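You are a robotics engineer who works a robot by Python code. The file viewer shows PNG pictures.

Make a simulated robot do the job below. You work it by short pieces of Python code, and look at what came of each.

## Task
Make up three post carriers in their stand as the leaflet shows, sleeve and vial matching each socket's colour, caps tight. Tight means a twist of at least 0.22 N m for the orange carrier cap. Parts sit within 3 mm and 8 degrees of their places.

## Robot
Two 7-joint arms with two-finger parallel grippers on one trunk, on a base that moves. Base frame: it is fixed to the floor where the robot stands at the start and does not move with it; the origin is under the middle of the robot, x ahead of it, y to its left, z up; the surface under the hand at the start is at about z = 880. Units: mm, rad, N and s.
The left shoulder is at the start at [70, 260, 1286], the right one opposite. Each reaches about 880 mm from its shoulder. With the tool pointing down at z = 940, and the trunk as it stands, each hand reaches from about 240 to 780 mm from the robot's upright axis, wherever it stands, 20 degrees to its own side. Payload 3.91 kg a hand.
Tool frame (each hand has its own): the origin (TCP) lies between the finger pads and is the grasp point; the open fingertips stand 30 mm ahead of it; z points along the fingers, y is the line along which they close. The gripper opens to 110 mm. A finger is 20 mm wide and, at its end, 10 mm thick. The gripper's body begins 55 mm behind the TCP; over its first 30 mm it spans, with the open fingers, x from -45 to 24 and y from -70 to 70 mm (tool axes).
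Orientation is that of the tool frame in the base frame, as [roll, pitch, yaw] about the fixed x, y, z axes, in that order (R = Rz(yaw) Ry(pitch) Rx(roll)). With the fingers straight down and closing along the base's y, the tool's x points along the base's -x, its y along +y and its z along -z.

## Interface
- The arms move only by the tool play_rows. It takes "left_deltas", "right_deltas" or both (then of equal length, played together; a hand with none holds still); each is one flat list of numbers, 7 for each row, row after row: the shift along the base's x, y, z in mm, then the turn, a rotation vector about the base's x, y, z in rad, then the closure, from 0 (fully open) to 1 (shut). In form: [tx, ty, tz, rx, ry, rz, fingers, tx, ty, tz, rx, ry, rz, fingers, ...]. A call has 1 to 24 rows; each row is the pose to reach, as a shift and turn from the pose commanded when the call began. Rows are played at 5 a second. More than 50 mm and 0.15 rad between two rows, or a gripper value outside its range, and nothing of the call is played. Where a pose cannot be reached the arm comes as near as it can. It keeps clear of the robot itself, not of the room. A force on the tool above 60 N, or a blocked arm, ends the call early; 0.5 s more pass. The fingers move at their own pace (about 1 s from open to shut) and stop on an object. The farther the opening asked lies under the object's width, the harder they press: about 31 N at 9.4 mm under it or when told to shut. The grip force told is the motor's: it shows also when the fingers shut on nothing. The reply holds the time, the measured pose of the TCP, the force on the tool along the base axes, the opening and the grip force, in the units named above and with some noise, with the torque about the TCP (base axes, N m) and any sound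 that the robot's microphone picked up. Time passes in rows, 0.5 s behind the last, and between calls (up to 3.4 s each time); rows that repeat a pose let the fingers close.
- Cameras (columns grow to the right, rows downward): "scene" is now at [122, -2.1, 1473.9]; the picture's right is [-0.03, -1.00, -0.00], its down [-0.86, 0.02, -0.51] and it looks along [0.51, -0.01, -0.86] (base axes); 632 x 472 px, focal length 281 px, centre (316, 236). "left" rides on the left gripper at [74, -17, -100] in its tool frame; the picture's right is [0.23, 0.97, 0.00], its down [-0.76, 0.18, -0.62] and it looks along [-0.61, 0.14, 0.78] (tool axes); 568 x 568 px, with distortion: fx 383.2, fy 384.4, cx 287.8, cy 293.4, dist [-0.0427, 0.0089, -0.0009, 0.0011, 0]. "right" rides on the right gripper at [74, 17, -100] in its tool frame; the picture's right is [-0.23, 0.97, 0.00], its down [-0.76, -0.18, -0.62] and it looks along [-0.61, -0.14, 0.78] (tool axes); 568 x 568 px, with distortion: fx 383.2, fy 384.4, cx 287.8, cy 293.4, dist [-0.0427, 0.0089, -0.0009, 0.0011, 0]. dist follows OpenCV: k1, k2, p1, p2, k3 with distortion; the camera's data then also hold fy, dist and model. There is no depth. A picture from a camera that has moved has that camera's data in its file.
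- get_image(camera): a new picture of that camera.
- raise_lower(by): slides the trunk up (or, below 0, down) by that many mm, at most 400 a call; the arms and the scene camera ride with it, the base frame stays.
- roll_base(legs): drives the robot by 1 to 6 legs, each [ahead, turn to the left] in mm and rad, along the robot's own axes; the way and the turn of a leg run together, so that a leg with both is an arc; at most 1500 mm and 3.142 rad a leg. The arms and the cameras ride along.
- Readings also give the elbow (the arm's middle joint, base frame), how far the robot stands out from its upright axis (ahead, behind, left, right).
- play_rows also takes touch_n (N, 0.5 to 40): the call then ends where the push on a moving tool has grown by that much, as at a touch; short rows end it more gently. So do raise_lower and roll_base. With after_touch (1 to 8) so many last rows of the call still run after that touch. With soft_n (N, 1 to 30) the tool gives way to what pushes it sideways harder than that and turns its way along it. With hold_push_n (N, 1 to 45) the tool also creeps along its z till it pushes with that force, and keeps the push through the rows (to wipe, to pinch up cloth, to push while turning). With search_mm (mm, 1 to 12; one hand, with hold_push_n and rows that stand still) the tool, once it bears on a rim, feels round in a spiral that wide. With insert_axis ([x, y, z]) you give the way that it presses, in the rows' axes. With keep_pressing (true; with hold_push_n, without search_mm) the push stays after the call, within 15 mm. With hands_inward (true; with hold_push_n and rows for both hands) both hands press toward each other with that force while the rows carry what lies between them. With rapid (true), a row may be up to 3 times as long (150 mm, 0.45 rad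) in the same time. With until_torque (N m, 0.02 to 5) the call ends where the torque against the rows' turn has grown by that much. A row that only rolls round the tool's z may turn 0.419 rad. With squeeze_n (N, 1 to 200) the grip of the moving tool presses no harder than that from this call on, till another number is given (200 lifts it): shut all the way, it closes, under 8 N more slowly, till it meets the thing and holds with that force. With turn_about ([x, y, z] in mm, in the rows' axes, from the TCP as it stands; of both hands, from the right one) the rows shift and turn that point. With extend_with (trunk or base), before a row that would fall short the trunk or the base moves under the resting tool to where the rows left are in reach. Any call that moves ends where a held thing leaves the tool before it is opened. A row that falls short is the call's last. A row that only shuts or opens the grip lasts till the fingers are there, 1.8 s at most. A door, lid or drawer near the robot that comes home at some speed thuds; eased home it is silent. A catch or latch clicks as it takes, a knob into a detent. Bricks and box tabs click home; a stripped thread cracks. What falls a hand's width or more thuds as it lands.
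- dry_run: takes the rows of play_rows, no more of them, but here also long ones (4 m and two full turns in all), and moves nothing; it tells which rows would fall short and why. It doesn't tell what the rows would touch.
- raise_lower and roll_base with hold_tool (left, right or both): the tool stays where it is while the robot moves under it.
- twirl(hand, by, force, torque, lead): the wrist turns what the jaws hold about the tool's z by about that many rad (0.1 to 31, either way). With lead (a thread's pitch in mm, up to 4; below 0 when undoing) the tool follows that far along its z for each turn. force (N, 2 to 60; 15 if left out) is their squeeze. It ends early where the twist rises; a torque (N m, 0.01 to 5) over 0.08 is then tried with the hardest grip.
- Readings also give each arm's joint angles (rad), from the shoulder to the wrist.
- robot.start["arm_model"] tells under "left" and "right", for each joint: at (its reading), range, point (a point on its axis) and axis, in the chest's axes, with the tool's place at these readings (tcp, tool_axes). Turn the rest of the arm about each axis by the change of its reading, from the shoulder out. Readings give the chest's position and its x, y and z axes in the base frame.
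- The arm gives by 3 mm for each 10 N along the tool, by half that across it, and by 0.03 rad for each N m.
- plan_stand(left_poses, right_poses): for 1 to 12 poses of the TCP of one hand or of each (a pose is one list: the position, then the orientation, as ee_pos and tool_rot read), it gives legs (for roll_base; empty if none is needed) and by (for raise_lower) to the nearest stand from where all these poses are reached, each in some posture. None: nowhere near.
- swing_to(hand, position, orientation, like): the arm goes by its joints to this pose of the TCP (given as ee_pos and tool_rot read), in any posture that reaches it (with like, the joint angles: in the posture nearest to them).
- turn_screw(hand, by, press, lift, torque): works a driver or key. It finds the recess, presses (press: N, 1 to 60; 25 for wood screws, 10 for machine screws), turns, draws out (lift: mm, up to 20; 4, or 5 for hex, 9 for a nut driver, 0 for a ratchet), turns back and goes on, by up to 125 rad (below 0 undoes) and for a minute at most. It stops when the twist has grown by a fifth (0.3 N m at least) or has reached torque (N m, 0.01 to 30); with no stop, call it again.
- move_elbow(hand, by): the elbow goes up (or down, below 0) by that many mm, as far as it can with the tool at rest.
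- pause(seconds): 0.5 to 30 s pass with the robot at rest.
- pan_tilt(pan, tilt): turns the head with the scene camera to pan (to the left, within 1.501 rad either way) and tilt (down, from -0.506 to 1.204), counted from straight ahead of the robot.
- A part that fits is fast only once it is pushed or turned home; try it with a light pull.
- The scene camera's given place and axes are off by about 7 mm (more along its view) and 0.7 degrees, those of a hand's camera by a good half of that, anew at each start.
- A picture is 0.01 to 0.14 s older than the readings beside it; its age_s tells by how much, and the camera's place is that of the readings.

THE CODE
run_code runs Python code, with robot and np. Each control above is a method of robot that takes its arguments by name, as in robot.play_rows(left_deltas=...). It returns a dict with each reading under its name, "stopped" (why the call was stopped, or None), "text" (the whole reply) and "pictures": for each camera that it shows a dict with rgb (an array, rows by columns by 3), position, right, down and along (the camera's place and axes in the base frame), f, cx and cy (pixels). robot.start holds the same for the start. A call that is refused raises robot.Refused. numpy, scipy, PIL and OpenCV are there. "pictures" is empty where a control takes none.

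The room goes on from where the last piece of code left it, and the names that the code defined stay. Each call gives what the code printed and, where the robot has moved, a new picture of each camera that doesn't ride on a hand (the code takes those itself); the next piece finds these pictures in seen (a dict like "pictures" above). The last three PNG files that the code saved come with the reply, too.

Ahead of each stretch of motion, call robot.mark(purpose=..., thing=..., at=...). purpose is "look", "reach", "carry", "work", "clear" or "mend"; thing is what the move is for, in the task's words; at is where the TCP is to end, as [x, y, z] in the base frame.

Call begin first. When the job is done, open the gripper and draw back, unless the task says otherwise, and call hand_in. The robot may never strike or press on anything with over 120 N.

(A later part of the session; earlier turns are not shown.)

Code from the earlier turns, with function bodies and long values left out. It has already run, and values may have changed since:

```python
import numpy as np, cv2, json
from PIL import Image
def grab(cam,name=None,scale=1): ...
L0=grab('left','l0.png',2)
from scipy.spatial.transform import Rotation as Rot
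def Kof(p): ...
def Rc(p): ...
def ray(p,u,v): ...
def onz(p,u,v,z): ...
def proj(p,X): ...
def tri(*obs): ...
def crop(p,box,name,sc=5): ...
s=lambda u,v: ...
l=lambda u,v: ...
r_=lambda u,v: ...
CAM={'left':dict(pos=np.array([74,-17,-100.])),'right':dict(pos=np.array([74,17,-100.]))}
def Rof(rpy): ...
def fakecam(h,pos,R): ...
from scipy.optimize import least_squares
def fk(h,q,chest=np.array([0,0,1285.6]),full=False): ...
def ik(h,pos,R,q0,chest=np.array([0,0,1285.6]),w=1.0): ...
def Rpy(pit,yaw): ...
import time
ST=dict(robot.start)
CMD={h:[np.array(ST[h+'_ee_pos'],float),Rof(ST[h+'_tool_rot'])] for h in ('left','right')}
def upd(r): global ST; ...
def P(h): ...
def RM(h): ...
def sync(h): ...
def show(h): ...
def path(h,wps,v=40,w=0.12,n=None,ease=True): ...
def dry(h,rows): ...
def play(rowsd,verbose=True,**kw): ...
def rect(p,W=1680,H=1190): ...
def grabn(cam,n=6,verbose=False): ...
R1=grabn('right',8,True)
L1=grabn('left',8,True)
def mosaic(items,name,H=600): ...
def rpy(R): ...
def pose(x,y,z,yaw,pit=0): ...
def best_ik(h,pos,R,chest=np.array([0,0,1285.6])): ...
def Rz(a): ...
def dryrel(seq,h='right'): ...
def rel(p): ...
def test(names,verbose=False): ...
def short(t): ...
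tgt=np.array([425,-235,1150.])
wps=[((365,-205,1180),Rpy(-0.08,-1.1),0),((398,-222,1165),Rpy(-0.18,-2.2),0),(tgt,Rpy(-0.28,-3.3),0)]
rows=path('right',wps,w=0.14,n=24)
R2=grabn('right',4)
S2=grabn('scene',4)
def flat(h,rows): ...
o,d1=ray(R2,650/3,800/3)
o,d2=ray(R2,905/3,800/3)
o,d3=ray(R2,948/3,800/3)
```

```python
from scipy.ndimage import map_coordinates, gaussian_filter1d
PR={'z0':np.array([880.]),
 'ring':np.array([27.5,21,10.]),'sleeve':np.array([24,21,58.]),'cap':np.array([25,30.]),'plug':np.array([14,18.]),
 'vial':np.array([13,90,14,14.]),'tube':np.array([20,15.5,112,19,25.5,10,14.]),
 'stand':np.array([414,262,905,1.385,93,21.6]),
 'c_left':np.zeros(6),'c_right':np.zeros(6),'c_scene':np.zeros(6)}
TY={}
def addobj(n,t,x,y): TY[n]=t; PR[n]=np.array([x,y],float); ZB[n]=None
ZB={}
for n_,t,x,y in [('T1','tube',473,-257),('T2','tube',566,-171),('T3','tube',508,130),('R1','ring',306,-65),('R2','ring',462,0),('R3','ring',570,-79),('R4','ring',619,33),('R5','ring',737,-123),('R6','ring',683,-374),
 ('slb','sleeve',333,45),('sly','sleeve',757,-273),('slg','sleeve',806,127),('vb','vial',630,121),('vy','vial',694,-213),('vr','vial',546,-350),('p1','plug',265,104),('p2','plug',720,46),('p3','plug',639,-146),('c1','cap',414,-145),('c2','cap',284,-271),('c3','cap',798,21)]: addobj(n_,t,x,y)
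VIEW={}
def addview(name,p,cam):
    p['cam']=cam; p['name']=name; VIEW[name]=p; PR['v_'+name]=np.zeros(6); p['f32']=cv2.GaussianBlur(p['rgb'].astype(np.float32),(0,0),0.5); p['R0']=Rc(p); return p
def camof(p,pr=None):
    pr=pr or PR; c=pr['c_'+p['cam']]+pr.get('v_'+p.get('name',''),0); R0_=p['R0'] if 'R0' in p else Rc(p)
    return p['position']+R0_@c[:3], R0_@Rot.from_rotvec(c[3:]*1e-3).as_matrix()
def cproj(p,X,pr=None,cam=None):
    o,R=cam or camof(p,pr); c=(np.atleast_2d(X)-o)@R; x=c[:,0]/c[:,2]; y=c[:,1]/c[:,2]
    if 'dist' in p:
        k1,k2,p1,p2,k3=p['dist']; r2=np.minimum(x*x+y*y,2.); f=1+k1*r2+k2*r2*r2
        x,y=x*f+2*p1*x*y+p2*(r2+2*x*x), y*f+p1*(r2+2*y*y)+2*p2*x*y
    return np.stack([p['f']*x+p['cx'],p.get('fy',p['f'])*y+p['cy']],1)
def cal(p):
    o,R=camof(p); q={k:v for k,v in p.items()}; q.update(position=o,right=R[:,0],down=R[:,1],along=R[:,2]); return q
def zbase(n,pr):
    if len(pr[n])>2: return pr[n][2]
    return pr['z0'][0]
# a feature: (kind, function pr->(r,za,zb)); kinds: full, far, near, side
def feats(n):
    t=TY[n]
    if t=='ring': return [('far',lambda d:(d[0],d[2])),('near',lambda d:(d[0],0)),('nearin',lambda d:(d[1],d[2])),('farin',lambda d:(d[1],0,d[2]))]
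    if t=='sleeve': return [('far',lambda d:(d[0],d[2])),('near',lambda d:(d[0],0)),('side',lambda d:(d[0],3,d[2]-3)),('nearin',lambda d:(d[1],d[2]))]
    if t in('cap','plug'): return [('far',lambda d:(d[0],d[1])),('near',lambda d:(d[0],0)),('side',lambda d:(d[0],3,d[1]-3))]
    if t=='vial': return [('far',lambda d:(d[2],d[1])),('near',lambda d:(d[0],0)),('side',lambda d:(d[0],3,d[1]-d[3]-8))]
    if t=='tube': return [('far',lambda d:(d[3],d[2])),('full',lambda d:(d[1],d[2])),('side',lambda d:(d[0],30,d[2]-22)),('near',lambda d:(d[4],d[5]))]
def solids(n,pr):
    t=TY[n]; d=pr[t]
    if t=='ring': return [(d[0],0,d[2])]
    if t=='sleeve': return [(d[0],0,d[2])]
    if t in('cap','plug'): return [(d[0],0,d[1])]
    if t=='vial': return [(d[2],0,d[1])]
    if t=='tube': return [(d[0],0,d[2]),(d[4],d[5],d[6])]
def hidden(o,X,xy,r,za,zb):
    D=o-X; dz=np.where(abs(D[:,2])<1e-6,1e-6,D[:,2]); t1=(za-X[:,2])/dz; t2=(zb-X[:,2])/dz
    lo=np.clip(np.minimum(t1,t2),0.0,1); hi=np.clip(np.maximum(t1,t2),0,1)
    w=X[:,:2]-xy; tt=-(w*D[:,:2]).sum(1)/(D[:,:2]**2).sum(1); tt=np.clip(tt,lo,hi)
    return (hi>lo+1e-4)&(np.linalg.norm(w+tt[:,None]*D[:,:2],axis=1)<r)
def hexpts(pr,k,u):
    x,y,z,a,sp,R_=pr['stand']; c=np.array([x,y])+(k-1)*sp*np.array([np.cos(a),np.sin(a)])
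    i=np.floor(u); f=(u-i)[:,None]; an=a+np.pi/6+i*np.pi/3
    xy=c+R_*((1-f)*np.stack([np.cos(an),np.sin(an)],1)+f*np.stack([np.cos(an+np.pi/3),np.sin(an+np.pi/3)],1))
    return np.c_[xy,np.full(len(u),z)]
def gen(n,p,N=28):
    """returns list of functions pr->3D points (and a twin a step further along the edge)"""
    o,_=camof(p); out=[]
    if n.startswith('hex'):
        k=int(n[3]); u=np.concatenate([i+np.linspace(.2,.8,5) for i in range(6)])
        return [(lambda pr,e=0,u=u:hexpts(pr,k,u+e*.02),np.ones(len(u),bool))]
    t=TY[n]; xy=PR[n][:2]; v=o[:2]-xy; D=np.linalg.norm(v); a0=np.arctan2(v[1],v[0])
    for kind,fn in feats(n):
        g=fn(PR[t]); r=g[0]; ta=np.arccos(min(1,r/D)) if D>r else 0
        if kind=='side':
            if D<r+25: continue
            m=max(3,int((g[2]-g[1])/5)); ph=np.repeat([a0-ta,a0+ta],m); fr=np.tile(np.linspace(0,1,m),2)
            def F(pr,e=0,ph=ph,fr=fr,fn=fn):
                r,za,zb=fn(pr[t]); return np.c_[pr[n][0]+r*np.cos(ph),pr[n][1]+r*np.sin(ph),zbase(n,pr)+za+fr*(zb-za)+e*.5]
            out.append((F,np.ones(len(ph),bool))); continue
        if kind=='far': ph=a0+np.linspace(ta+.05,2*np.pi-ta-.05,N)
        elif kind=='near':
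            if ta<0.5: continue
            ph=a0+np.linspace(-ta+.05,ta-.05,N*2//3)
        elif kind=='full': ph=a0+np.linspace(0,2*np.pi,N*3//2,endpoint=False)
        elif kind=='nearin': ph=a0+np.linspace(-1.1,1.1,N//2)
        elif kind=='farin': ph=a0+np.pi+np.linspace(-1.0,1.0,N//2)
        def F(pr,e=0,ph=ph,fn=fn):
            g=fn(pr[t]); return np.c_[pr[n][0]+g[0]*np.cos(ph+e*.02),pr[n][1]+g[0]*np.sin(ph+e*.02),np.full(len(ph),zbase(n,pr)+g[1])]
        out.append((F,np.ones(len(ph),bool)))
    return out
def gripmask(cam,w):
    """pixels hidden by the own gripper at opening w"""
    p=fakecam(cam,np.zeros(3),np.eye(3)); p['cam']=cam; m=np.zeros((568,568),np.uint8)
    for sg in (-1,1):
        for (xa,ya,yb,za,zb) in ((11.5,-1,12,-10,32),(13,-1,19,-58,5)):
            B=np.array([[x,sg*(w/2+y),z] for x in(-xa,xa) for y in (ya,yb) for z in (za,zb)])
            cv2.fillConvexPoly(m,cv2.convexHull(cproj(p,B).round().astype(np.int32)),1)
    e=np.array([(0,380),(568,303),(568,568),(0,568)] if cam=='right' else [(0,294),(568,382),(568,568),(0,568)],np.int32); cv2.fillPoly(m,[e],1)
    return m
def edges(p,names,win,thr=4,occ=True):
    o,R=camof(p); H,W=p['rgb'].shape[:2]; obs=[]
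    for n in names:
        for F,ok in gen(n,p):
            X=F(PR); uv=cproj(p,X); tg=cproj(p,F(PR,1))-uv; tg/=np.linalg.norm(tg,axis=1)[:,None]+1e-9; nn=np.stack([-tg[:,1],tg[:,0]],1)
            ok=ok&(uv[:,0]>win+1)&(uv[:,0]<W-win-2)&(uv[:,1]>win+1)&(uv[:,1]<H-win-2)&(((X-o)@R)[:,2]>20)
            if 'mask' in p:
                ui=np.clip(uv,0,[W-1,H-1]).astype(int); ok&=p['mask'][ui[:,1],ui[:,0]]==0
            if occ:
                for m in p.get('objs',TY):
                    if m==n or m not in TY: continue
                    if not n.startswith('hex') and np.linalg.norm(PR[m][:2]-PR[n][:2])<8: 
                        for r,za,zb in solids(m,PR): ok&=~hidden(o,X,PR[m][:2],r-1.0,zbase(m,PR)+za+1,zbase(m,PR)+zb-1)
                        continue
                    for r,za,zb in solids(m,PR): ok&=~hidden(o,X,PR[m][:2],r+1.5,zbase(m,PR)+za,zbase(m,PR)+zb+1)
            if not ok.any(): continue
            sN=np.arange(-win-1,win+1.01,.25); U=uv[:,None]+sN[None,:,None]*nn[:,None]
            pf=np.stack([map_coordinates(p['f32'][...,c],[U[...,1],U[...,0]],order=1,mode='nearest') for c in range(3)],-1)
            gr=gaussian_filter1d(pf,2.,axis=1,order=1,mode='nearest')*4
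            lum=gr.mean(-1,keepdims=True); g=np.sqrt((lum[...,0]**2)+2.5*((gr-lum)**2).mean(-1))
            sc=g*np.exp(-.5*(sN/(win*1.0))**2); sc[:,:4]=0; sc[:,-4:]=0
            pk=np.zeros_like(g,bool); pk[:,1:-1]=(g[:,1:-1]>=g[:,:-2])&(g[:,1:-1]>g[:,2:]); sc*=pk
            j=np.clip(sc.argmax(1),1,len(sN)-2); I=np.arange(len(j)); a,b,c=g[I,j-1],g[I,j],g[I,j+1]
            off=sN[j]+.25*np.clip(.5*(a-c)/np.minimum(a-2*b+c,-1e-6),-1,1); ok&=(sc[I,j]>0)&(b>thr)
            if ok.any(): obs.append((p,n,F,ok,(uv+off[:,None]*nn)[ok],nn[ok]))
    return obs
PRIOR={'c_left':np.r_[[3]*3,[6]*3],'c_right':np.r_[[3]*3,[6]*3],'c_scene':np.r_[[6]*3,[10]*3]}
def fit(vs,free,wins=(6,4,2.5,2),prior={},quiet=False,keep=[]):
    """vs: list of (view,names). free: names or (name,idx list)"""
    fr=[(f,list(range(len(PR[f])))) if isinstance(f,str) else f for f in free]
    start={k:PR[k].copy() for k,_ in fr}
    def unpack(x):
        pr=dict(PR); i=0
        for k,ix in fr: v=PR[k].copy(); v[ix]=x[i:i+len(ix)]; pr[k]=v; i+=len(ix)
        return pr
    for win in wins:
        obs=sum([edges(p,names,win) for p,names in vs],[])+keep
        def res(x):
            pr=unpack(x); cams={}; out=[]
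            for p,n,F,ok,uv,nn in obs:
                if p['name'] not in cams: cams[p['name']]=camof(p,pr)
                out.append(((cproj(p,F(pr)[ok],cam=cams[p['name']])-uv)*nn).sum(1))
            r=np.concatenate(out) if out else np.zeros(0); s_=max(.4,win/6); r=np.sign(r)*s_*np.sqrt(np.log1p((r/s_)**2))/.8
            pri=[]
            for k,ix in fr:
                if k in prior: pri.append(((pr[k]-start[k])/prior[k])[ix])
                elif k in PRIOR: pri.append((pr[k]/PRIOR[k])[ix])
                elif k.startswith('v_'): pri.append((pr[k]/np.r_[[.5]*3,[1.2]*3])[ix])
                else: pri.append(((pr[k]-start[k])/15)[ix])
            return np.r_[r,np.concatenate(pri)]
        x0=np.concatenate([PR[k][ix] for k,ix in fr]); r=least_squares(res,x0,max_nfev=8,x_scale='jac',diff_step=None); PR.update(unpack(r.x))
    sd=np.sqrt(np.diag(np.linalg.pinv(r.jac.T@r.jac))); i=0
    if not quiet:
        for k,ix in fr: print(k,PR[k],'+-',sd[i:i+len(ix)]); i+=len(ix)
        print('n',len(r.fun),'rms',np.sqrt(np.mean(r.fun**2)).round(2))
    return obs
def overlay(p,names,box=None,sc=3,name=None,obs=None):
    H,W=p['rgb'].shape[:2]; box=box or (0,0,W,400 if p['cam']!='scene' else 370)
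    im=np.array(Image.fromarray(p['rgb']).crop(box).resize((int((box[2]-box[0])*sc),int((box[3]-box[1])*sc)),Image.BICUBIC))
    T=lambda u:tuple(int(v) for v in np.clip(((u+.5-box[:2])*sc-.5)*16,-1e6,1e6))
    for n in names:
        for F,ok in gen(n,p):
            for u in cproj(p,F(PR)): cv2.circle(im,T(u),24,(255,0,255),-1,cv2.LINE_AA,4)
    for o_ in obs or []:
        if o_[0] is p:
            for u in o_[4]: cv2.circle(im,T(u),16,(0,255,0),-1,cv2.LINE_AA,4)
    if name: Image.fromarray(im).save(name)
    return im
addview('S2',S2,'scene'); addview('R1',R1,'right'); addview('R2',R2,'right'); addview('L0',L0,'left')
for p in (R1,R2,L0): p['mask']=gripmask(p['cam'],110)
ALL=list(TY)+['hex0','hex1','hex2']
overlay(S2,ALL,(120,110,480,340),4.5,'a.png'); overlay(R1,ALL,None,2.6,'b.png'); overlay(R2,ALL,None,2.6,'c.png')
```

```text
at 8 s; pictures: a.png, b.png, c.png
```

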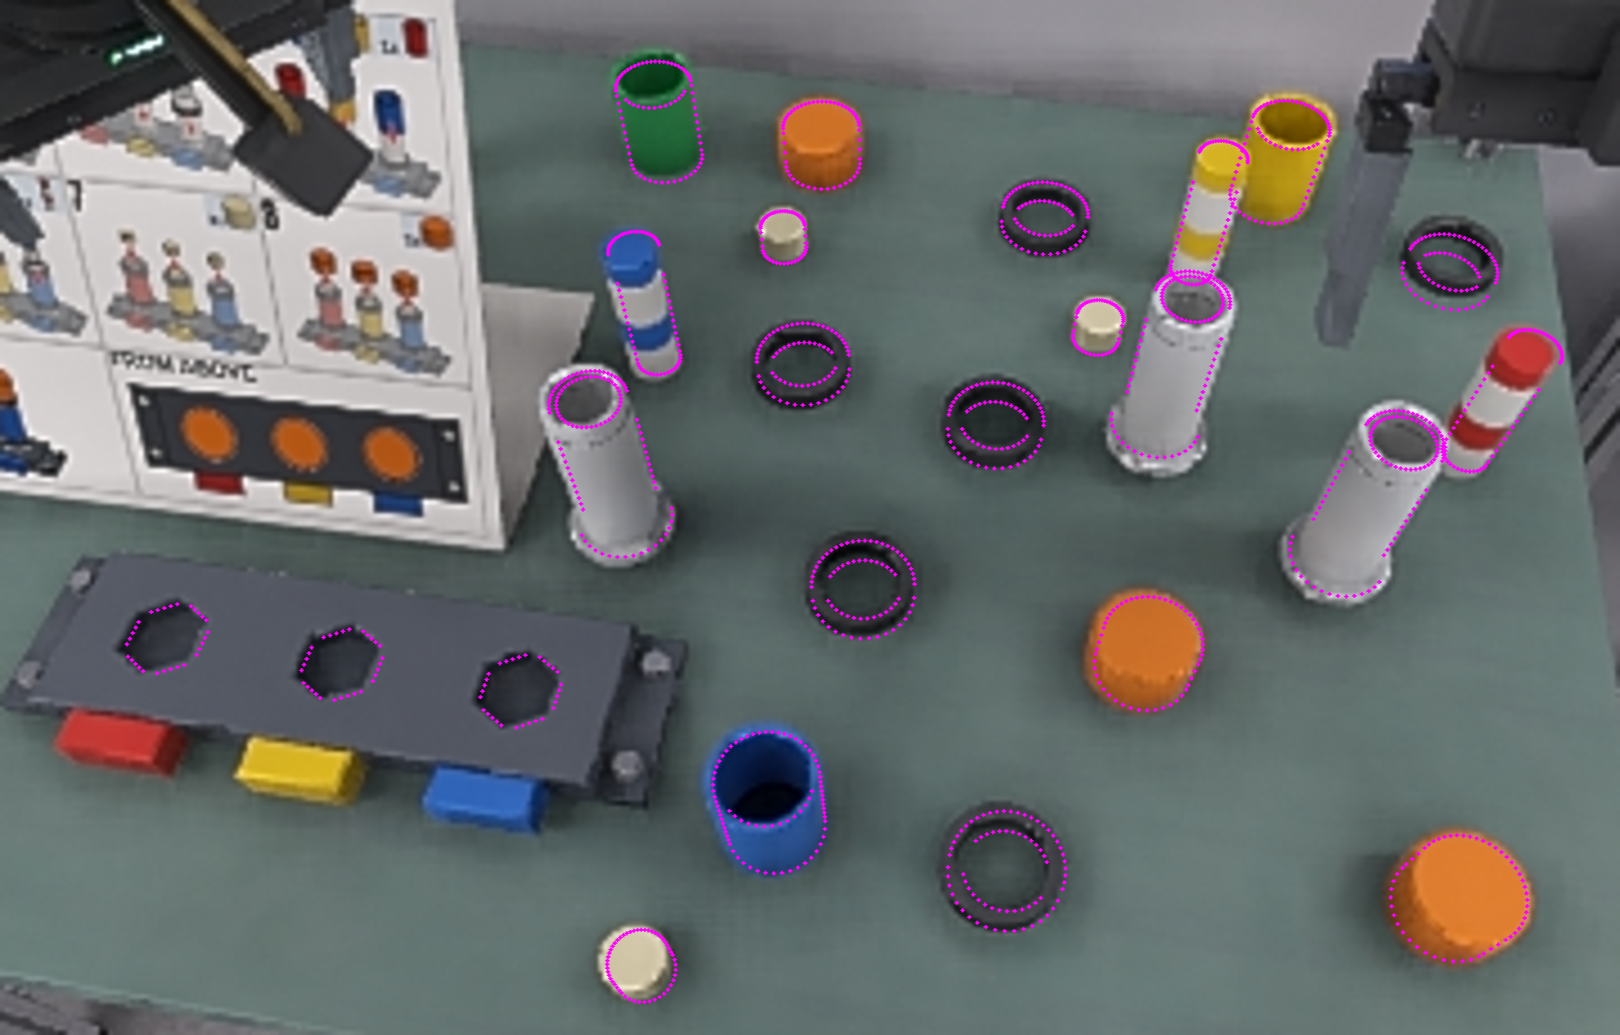

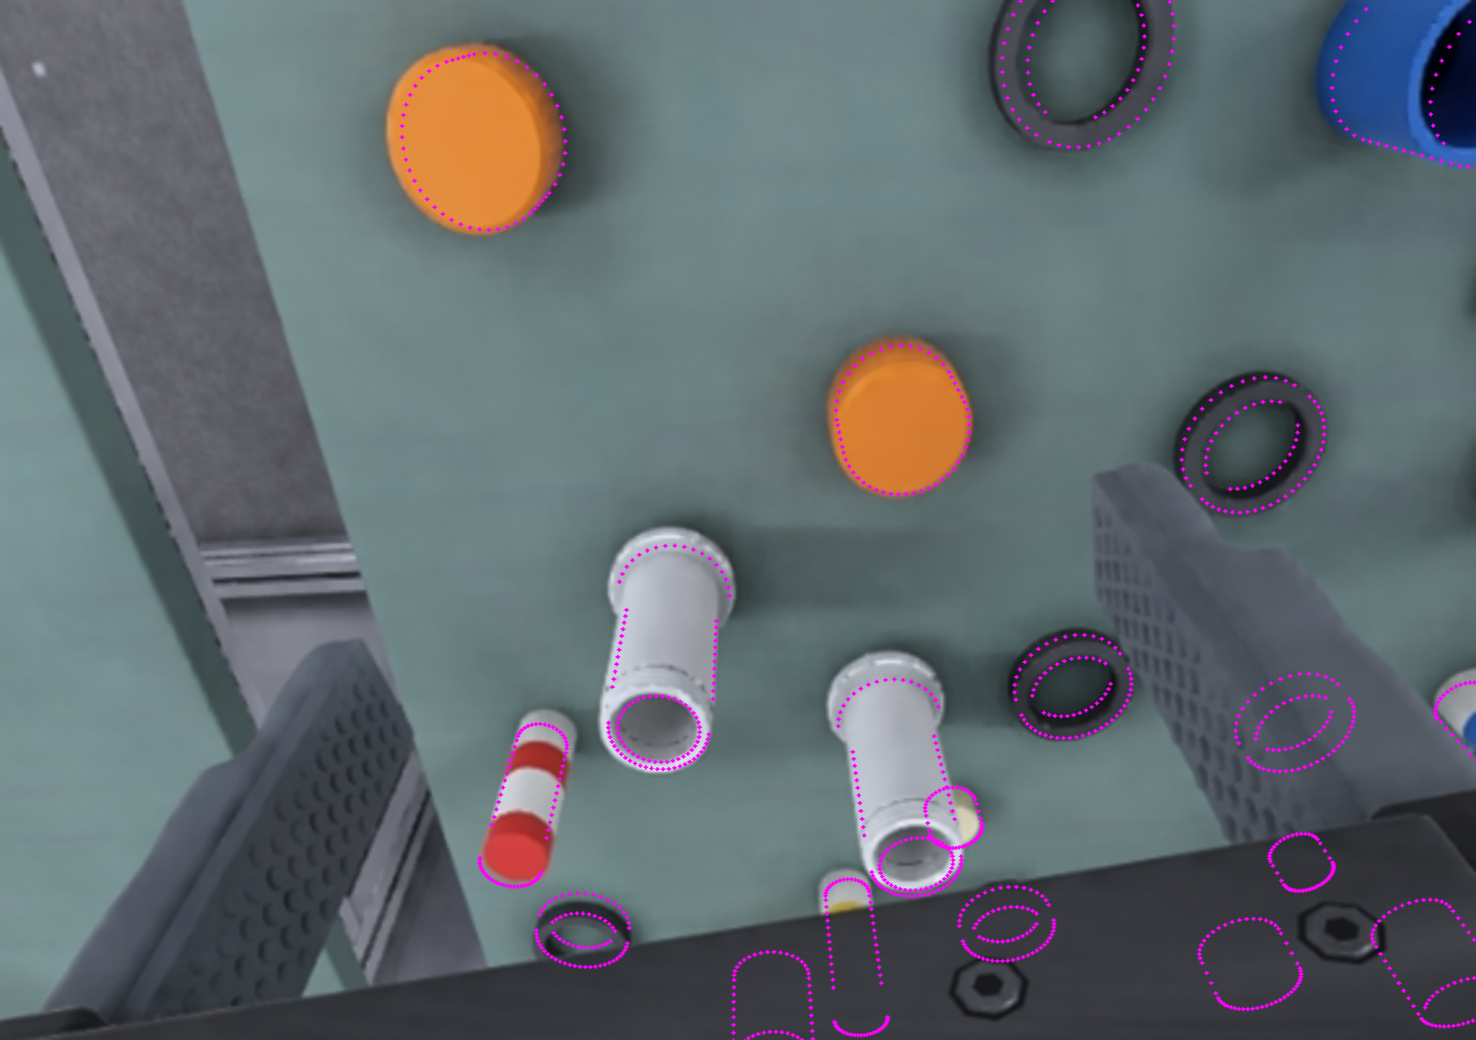

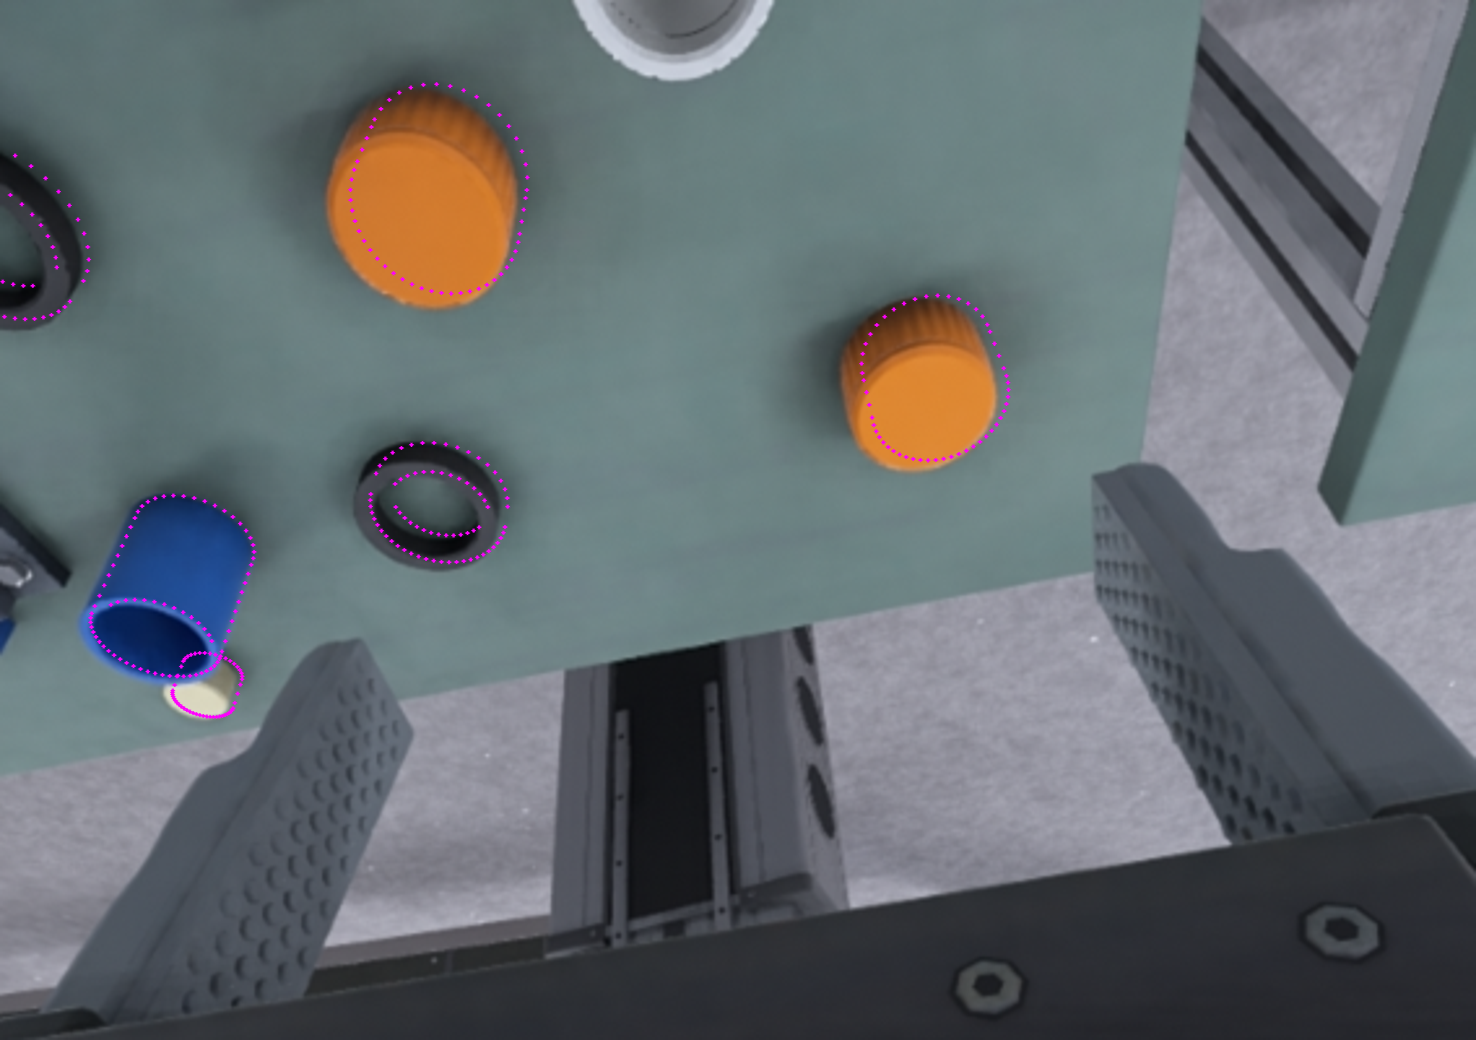

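```python
PR['cap'][:]=[26.5,30]; PR['ring'][:]=[29,22,10]; PR['sleeve'][:]=[26,22.5,60]; PR['tube'][:]=[21.3,15.5,112,20,28,7,12]; PR['vial'][:]=[13.5,90,14.5,14]
PR['R6'][:]=[692,-374]; PR['T1'][:]=[471,-256]; PR['T2'][:]=[561,-170]; PR['vr'][:]=[542,-348]
t0=time.time()
objs=[k for k in TY]
vs=[(S2,ALL),(R1,ALL),(R2,ALL),(L0,ALL)]
fit(vs,objs+['c_left','c_right','c_scene'],wins=(8,6),quiet=True)
obs=fit(vs,objs+['z0','ring','sleeve','cap','plug',('vial',[0,1,2]),('tube',[0,1,2,3,4,5]),'stand','c_left','c_right','c_scene','v_R1','v_R2'],wins=(5,3,2))
print(time.time()-t0)
overlay(L0,ALL,None,2.6,'a.png'); overlay(R1,ALL,None,2.6,'b.png'); overlay(R2,ALL,None,2.6,'c.png')
```

```text
T1 [ 467.02 -252.4 ] +- [0.67 0.64]
T2 [ 552.48 -167.95] +- [1.11 0.79]
T3 [500.83 131.08] +- [1.38 2.06]
R1 [304.97 -62.94] +- [0.87 0.97]
R2 [461.75   2.34] +- [0.94 1.35]
R3 [568.05 -76.79] +- [1.26 1.11]
R4 [613.95  35.58] +- [1.67 1.69]
R5 [ 732.57 -121.02] +- [2.21 1.48]
R6 [ 690.79 -374.36] +- [1.97 1.7 ]
slb [330.57  45.93] +- [1.01 1.54]
sly [ 755.81 -272.21] +- [2.34 1.56]
slg [810.34 130.96] +- [2.98 2.52]
vb [624.1  123.82] +- [1.93 2.15]
vy [ 687.64 -211.1 ] +- [1.93 1.25]
vr [ 539.79 -341.39] +- [1.17 1.19]
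p1 [263.46 106.16] +- [1.34 1.93]
p2 [719.72  47.9 ] +- [2.36 1.97]
p3 [ 638.   -144.96] +- [1.64 1.1 ]
c1 [ 412.35 -141.94] +- [0.57 0.61]
c2 [ 282.08 -269.46] +- [0.89 0.65]
c3 [795.3   24.23] +- [2.73 2.03]
z0 [878.74] +- [3.12]
ring [29.57 21.96 12.27] +- [0.19 0.18 0.33]
sleeve [25.85 21.55 60.25] +- [0.17 0.2  0.49]
cap [26.96 30.59] +- [0.18 0.43]
plug [14.53 17.79] +- [0.15 0.47]
vial [14.84 93.04 14.59 14.  ] +- [0.19 0.82 0.35]
tube [ 21.25  15.79 119.94  20.39  28.06  10.29  12.  ] +- [0.16 0.13 0.84 0.18 0.34 0.93]
stand [412.17 265.43 903.12   1.39  93.87  21.48] +- [2.47 3.4  4.95 0.   1.06 0.27]
c_left [-0.21  1.34  0.62  7.24  8.39  1.87] +- [1.82 1.68 1.62 1.61 2.35 2.65]
c_right [ 5.33  0.15 -0.67  2.06 -3.12 -0.09] +- [0.66 1.64 1.51 1.55 2.49 2.42]
c_scene [ 5.55  5.26  1.33  2.53 -8.37 -0.95] +- [1.75 1.82 2.41 1.74 2.31 2.77]
v_R1 [ 0.06 -0.29  0.27  0.43 -1.49  1.86] +- [0.5  0.45 0.46 1.09 1.04 1.  ]
v_R2 [ 0.08  0.3  -0.29 -0.35  1.37 -1.86] +- [0.5  0.46 0.45 1.09 1.05 0.99]
n 3335 rms 0.32
120.58835983276367
at 8 s; pictures: a.png, b.png, c.png
```

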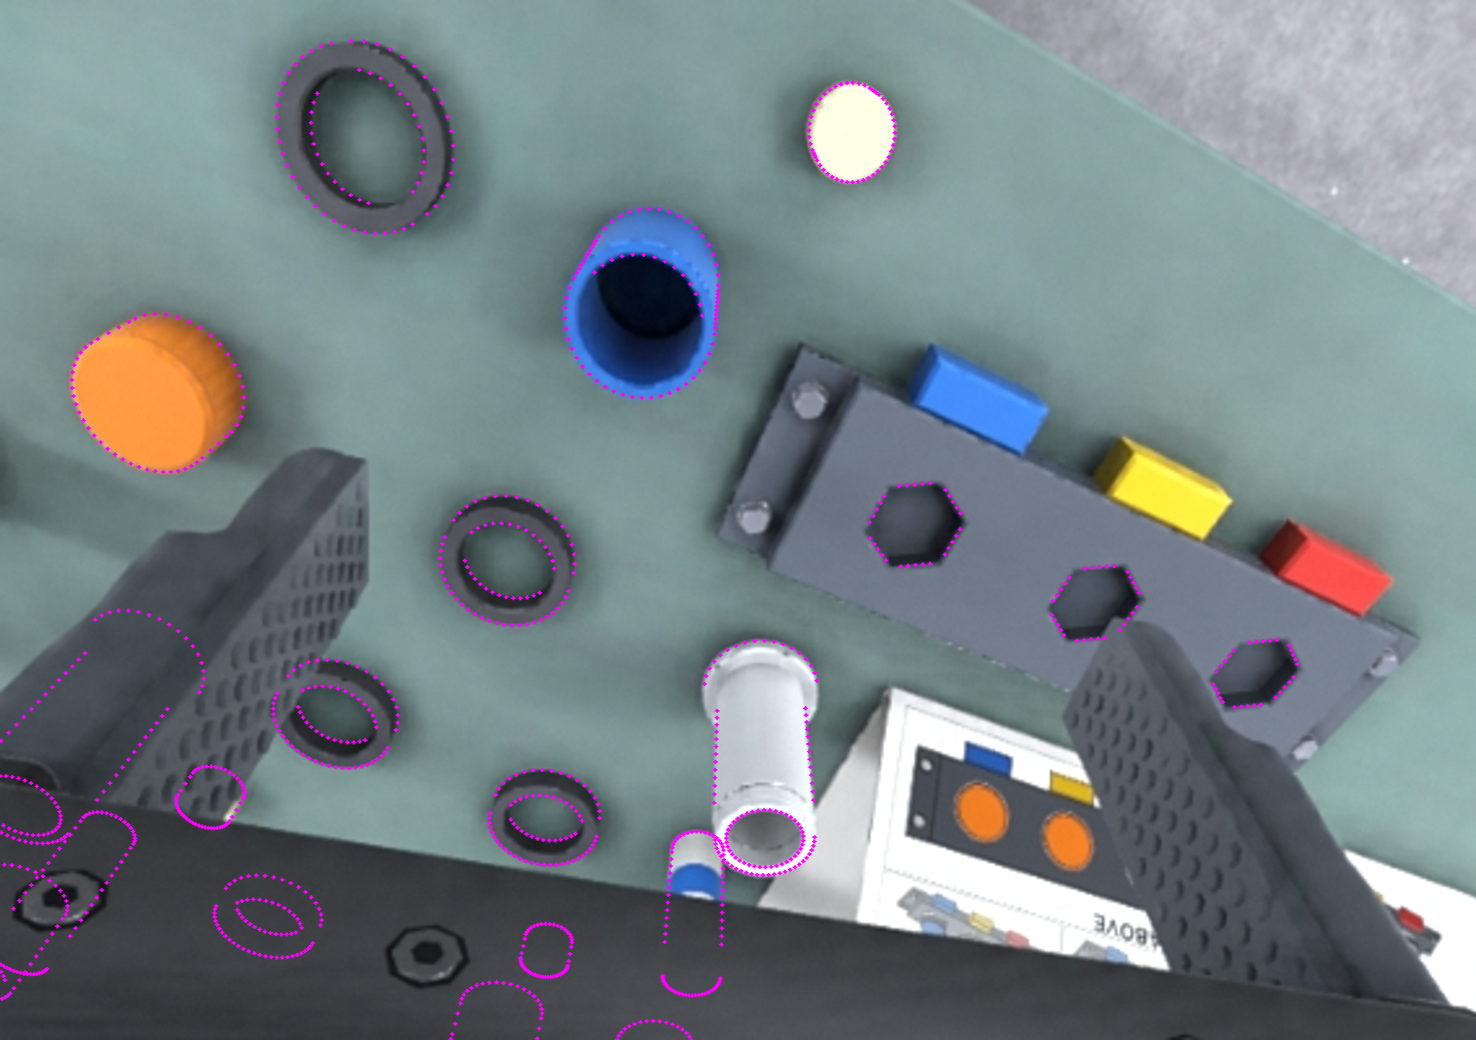

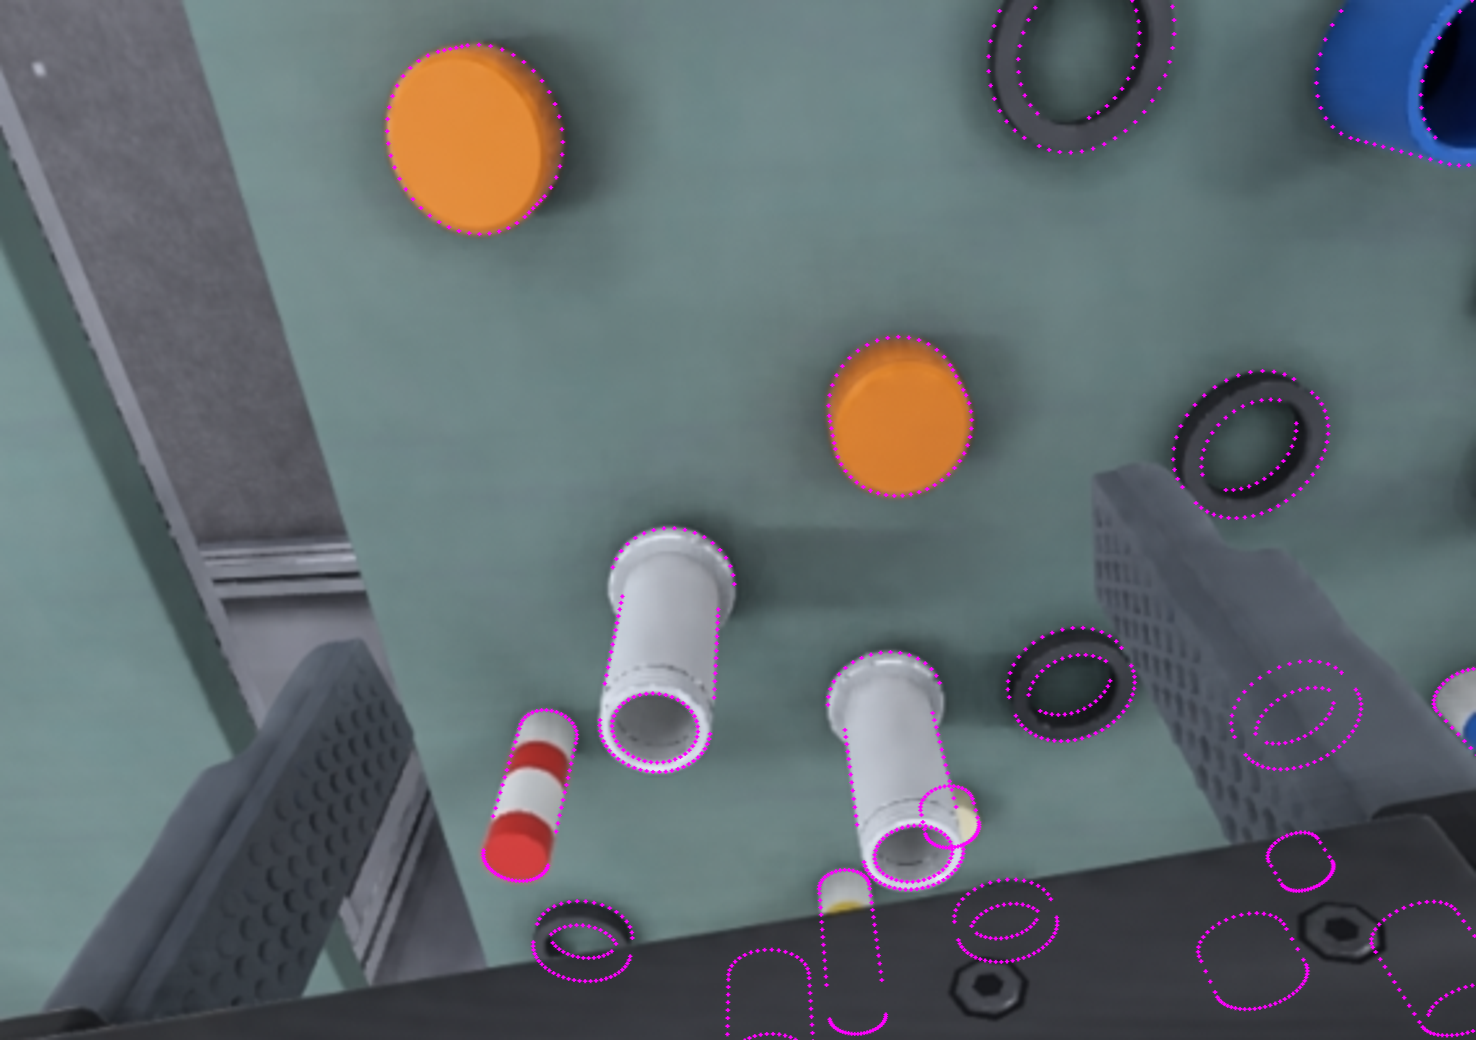

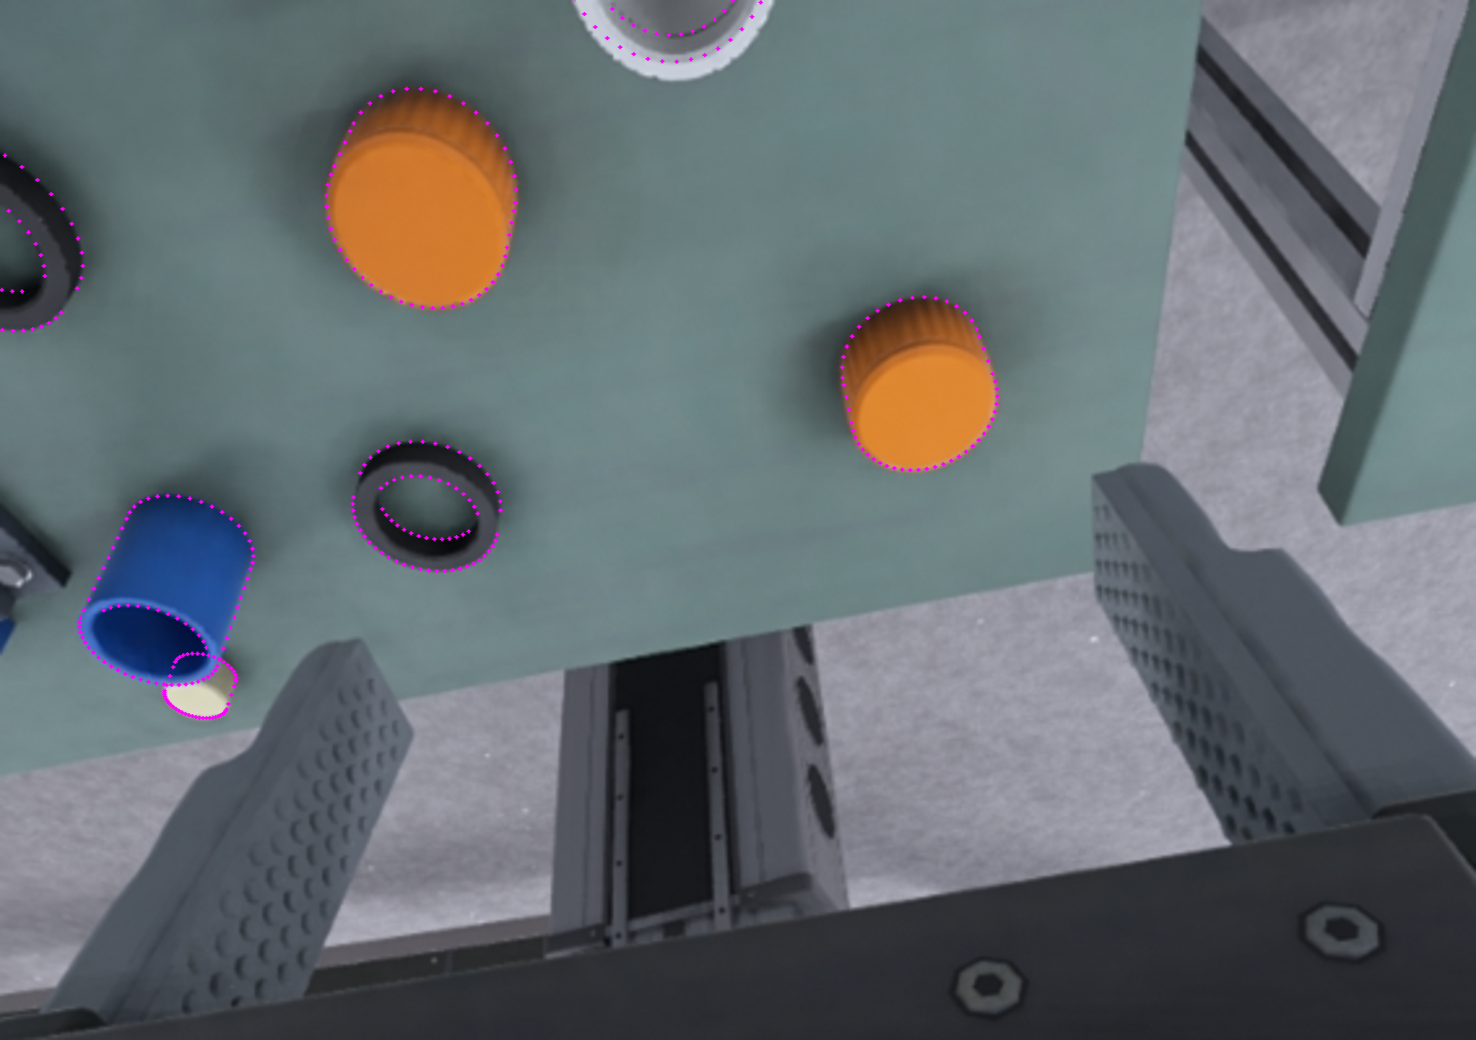

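```python
def cl(w): return 1-w/110.
def look(cam,name,n=3):
    p=grabn(cam,n); addview(name,p,cam)
    if cam!='scene':
        p['mask']=gripmask(cam,ST[cam+'_width']); p['tcp']=P(cam); p['Rt']=RM(cam); p['cmd']=[CMD[cam][0].copy(),CMD[cam][1].copy()]
    p['objs']=list(TY); return p
def camtcp(p):
    """tool pose as the camera's data give it"""
    h=p['cam']; R=p['R0']@CAM[h]['R'].T; return p['position']-R@np.array([74.3,17 if h=='right' else -17,-100.2]),R
YAW=-3.3
rows=path('right',[((464,-252,1085),Rpy(-0.03,YAW),cl(85)),((465,-252,1052),Rpy(0,YAW),cl(78))],v=30)
print(dry('right',rows))
r=play({'right':rows})
R3=look('right','R3'); print(camtcp(R3)[0])
overlay(R3,ALL,None,2.6,'a.png')
```

```text
every row is in reach
right pos [ 464.1 -253.2 1049.8] cmd [ 465. -252. 1052.] yaw 2.989 z [-0.003, 0.003, -1.0] F [-0.4, -0.7, -0.2] T [-0.01, 0.01, -0.02] w 77.8 gf 0.0 q [1.99, 0.61, -2.1, 2.08, -1.16, 0.16, -0.0] stopped None
[ 463.28 -255.   1050.66]
at 10 s; pictures: scene, a.png
```

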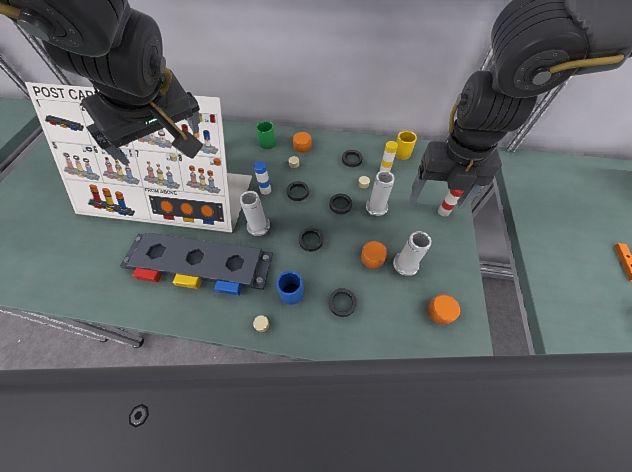

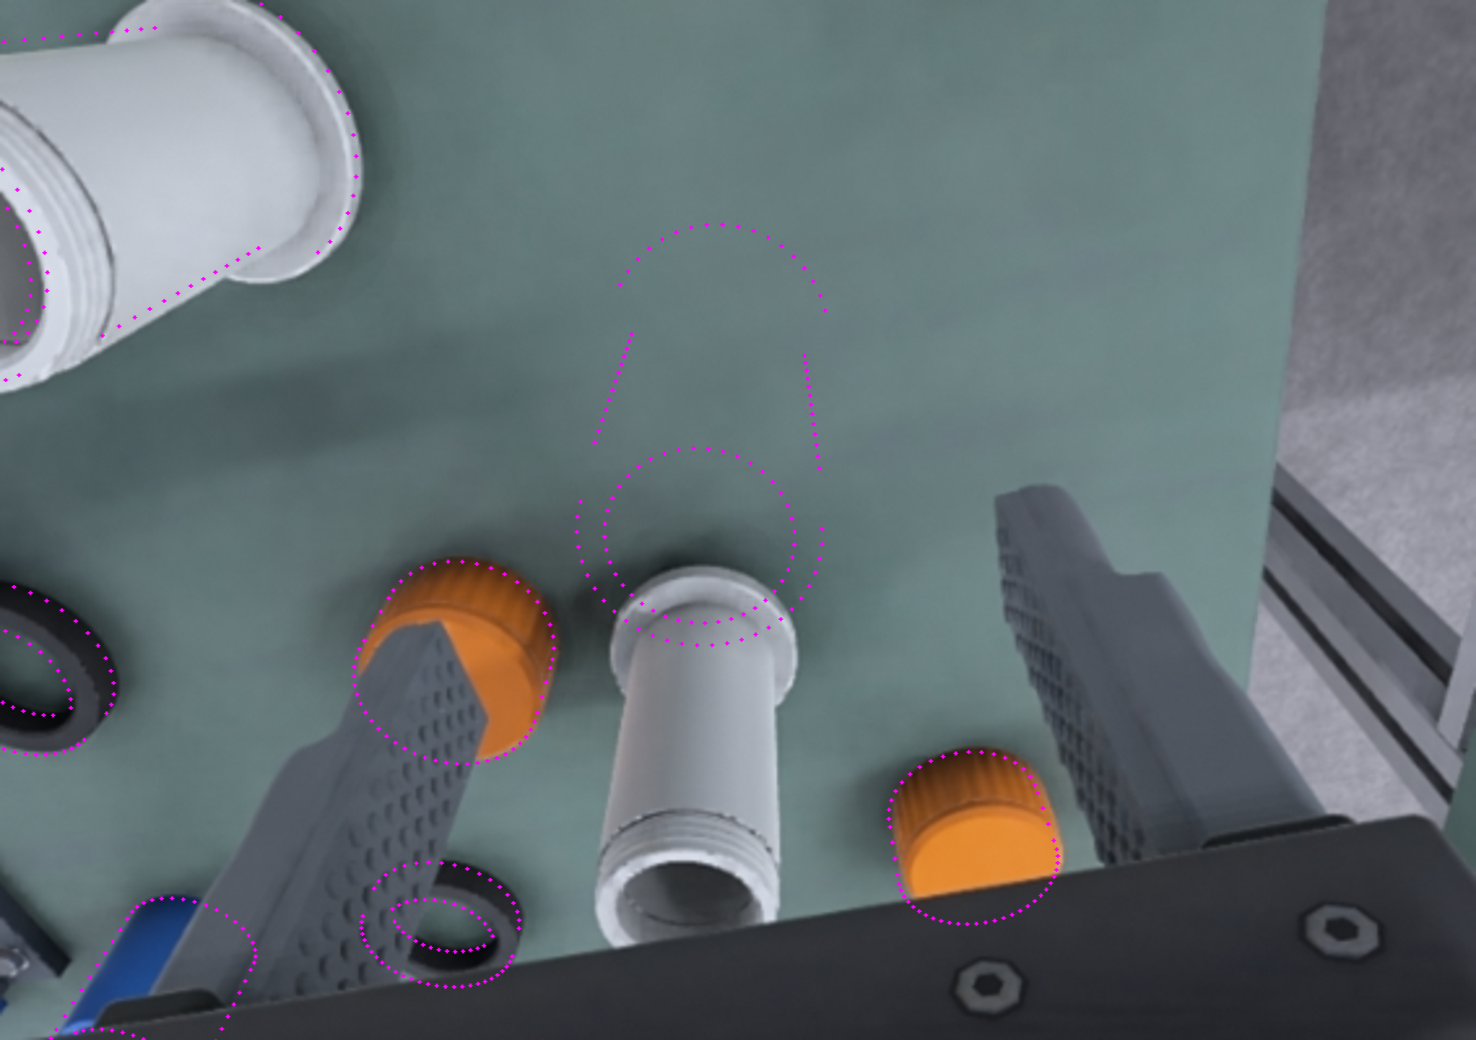

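```python
print(r['text'])
S3=look('scene','S3',4); R3b=look('right','R3b')
print(np.abs(R3b['rgb'].astype(float)-R3['rgb']).mean(), camtcp(R3b)[0])
X=onz(cal(R3b),703/2.6,655/2.6,893); print(X); PR['T1'][:]=X[:2]
near=['T1','T2','c1','c2','R1','R2','slb']
fit([(R3b,near),(S3,['T1'])],['T1',('v_R3b',[0,1,2,3,4,5])],wins=(10,6,3,2))
overlay(R3b,ALL,None,2.6,'a.png'); overlay(S3,ALL,(120,110,480,340),4.5,'b.png')
```

```text
clock: 9.6
left_ee_pos: [490.0, 237.3, 1180.6]
left_tool_rot: [3.141, 0.532, -2.504]
left_contact_force: [0.3, 0.4, -0.5]
left_wrist_torque: [-0.02, -0.02, 0.0]
left_width: 110.1
left_gripper_force: 0.0
left_joint angles: [2.367, 0.307, -2.182, 2.25, -1.274, 0.052, -2.32]
left_elbow: [341.2, 348.2, 1535.9]
right_ee_pos: [464.1, -253.2, 1049.8]
right_tool_rot: [-3.139, 0.003, -0.153]
right_contact_force: [-0.4, -0.7, -0.2]
right_wrist_torque: [-0.01, 0.01, -0.02]
right_width: 77.8
right_gripper_force: 0.0
right_joint angles: [1.986, 0.611, -2.105, 2.08, -1.159, 0.162, -0.003]
right_elbow: [370.6, -452.3, 1405.7]
right joints allow a turn about the tool's z of: [2.967, -2.967]
trunk travel left (down, up): [-796.0, 144.0]
robot x, y, heading: [1.1, 3.5, -0.004]
stands out: [562.0, 284.0, 428.0, 533.0]
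chest position: [1.5, -1.1, 1286.8]
chest axes: [[1.0, 0.0, -0.0002], [0.0, 1.0, 0.0001], [0.0002, -0.0001, 1.0]]
head pan, tilt: [-0.028, 1.031]
3.3792278317794087 [ 463.28 -255.   1050.66]
[ 385.86 -212.98  893.  ]
T1 [ 387.8  -212.64] +- [0.21 0.16]
v_R3b [-0.81 -0.89 -1.14 -0.1  -1.14 -0.15] +- [0.25 0.24 0.22 0.91 0.8  0.89]
n 329 rms 0.53
at 10 s; pictures: a.png, b.png
```

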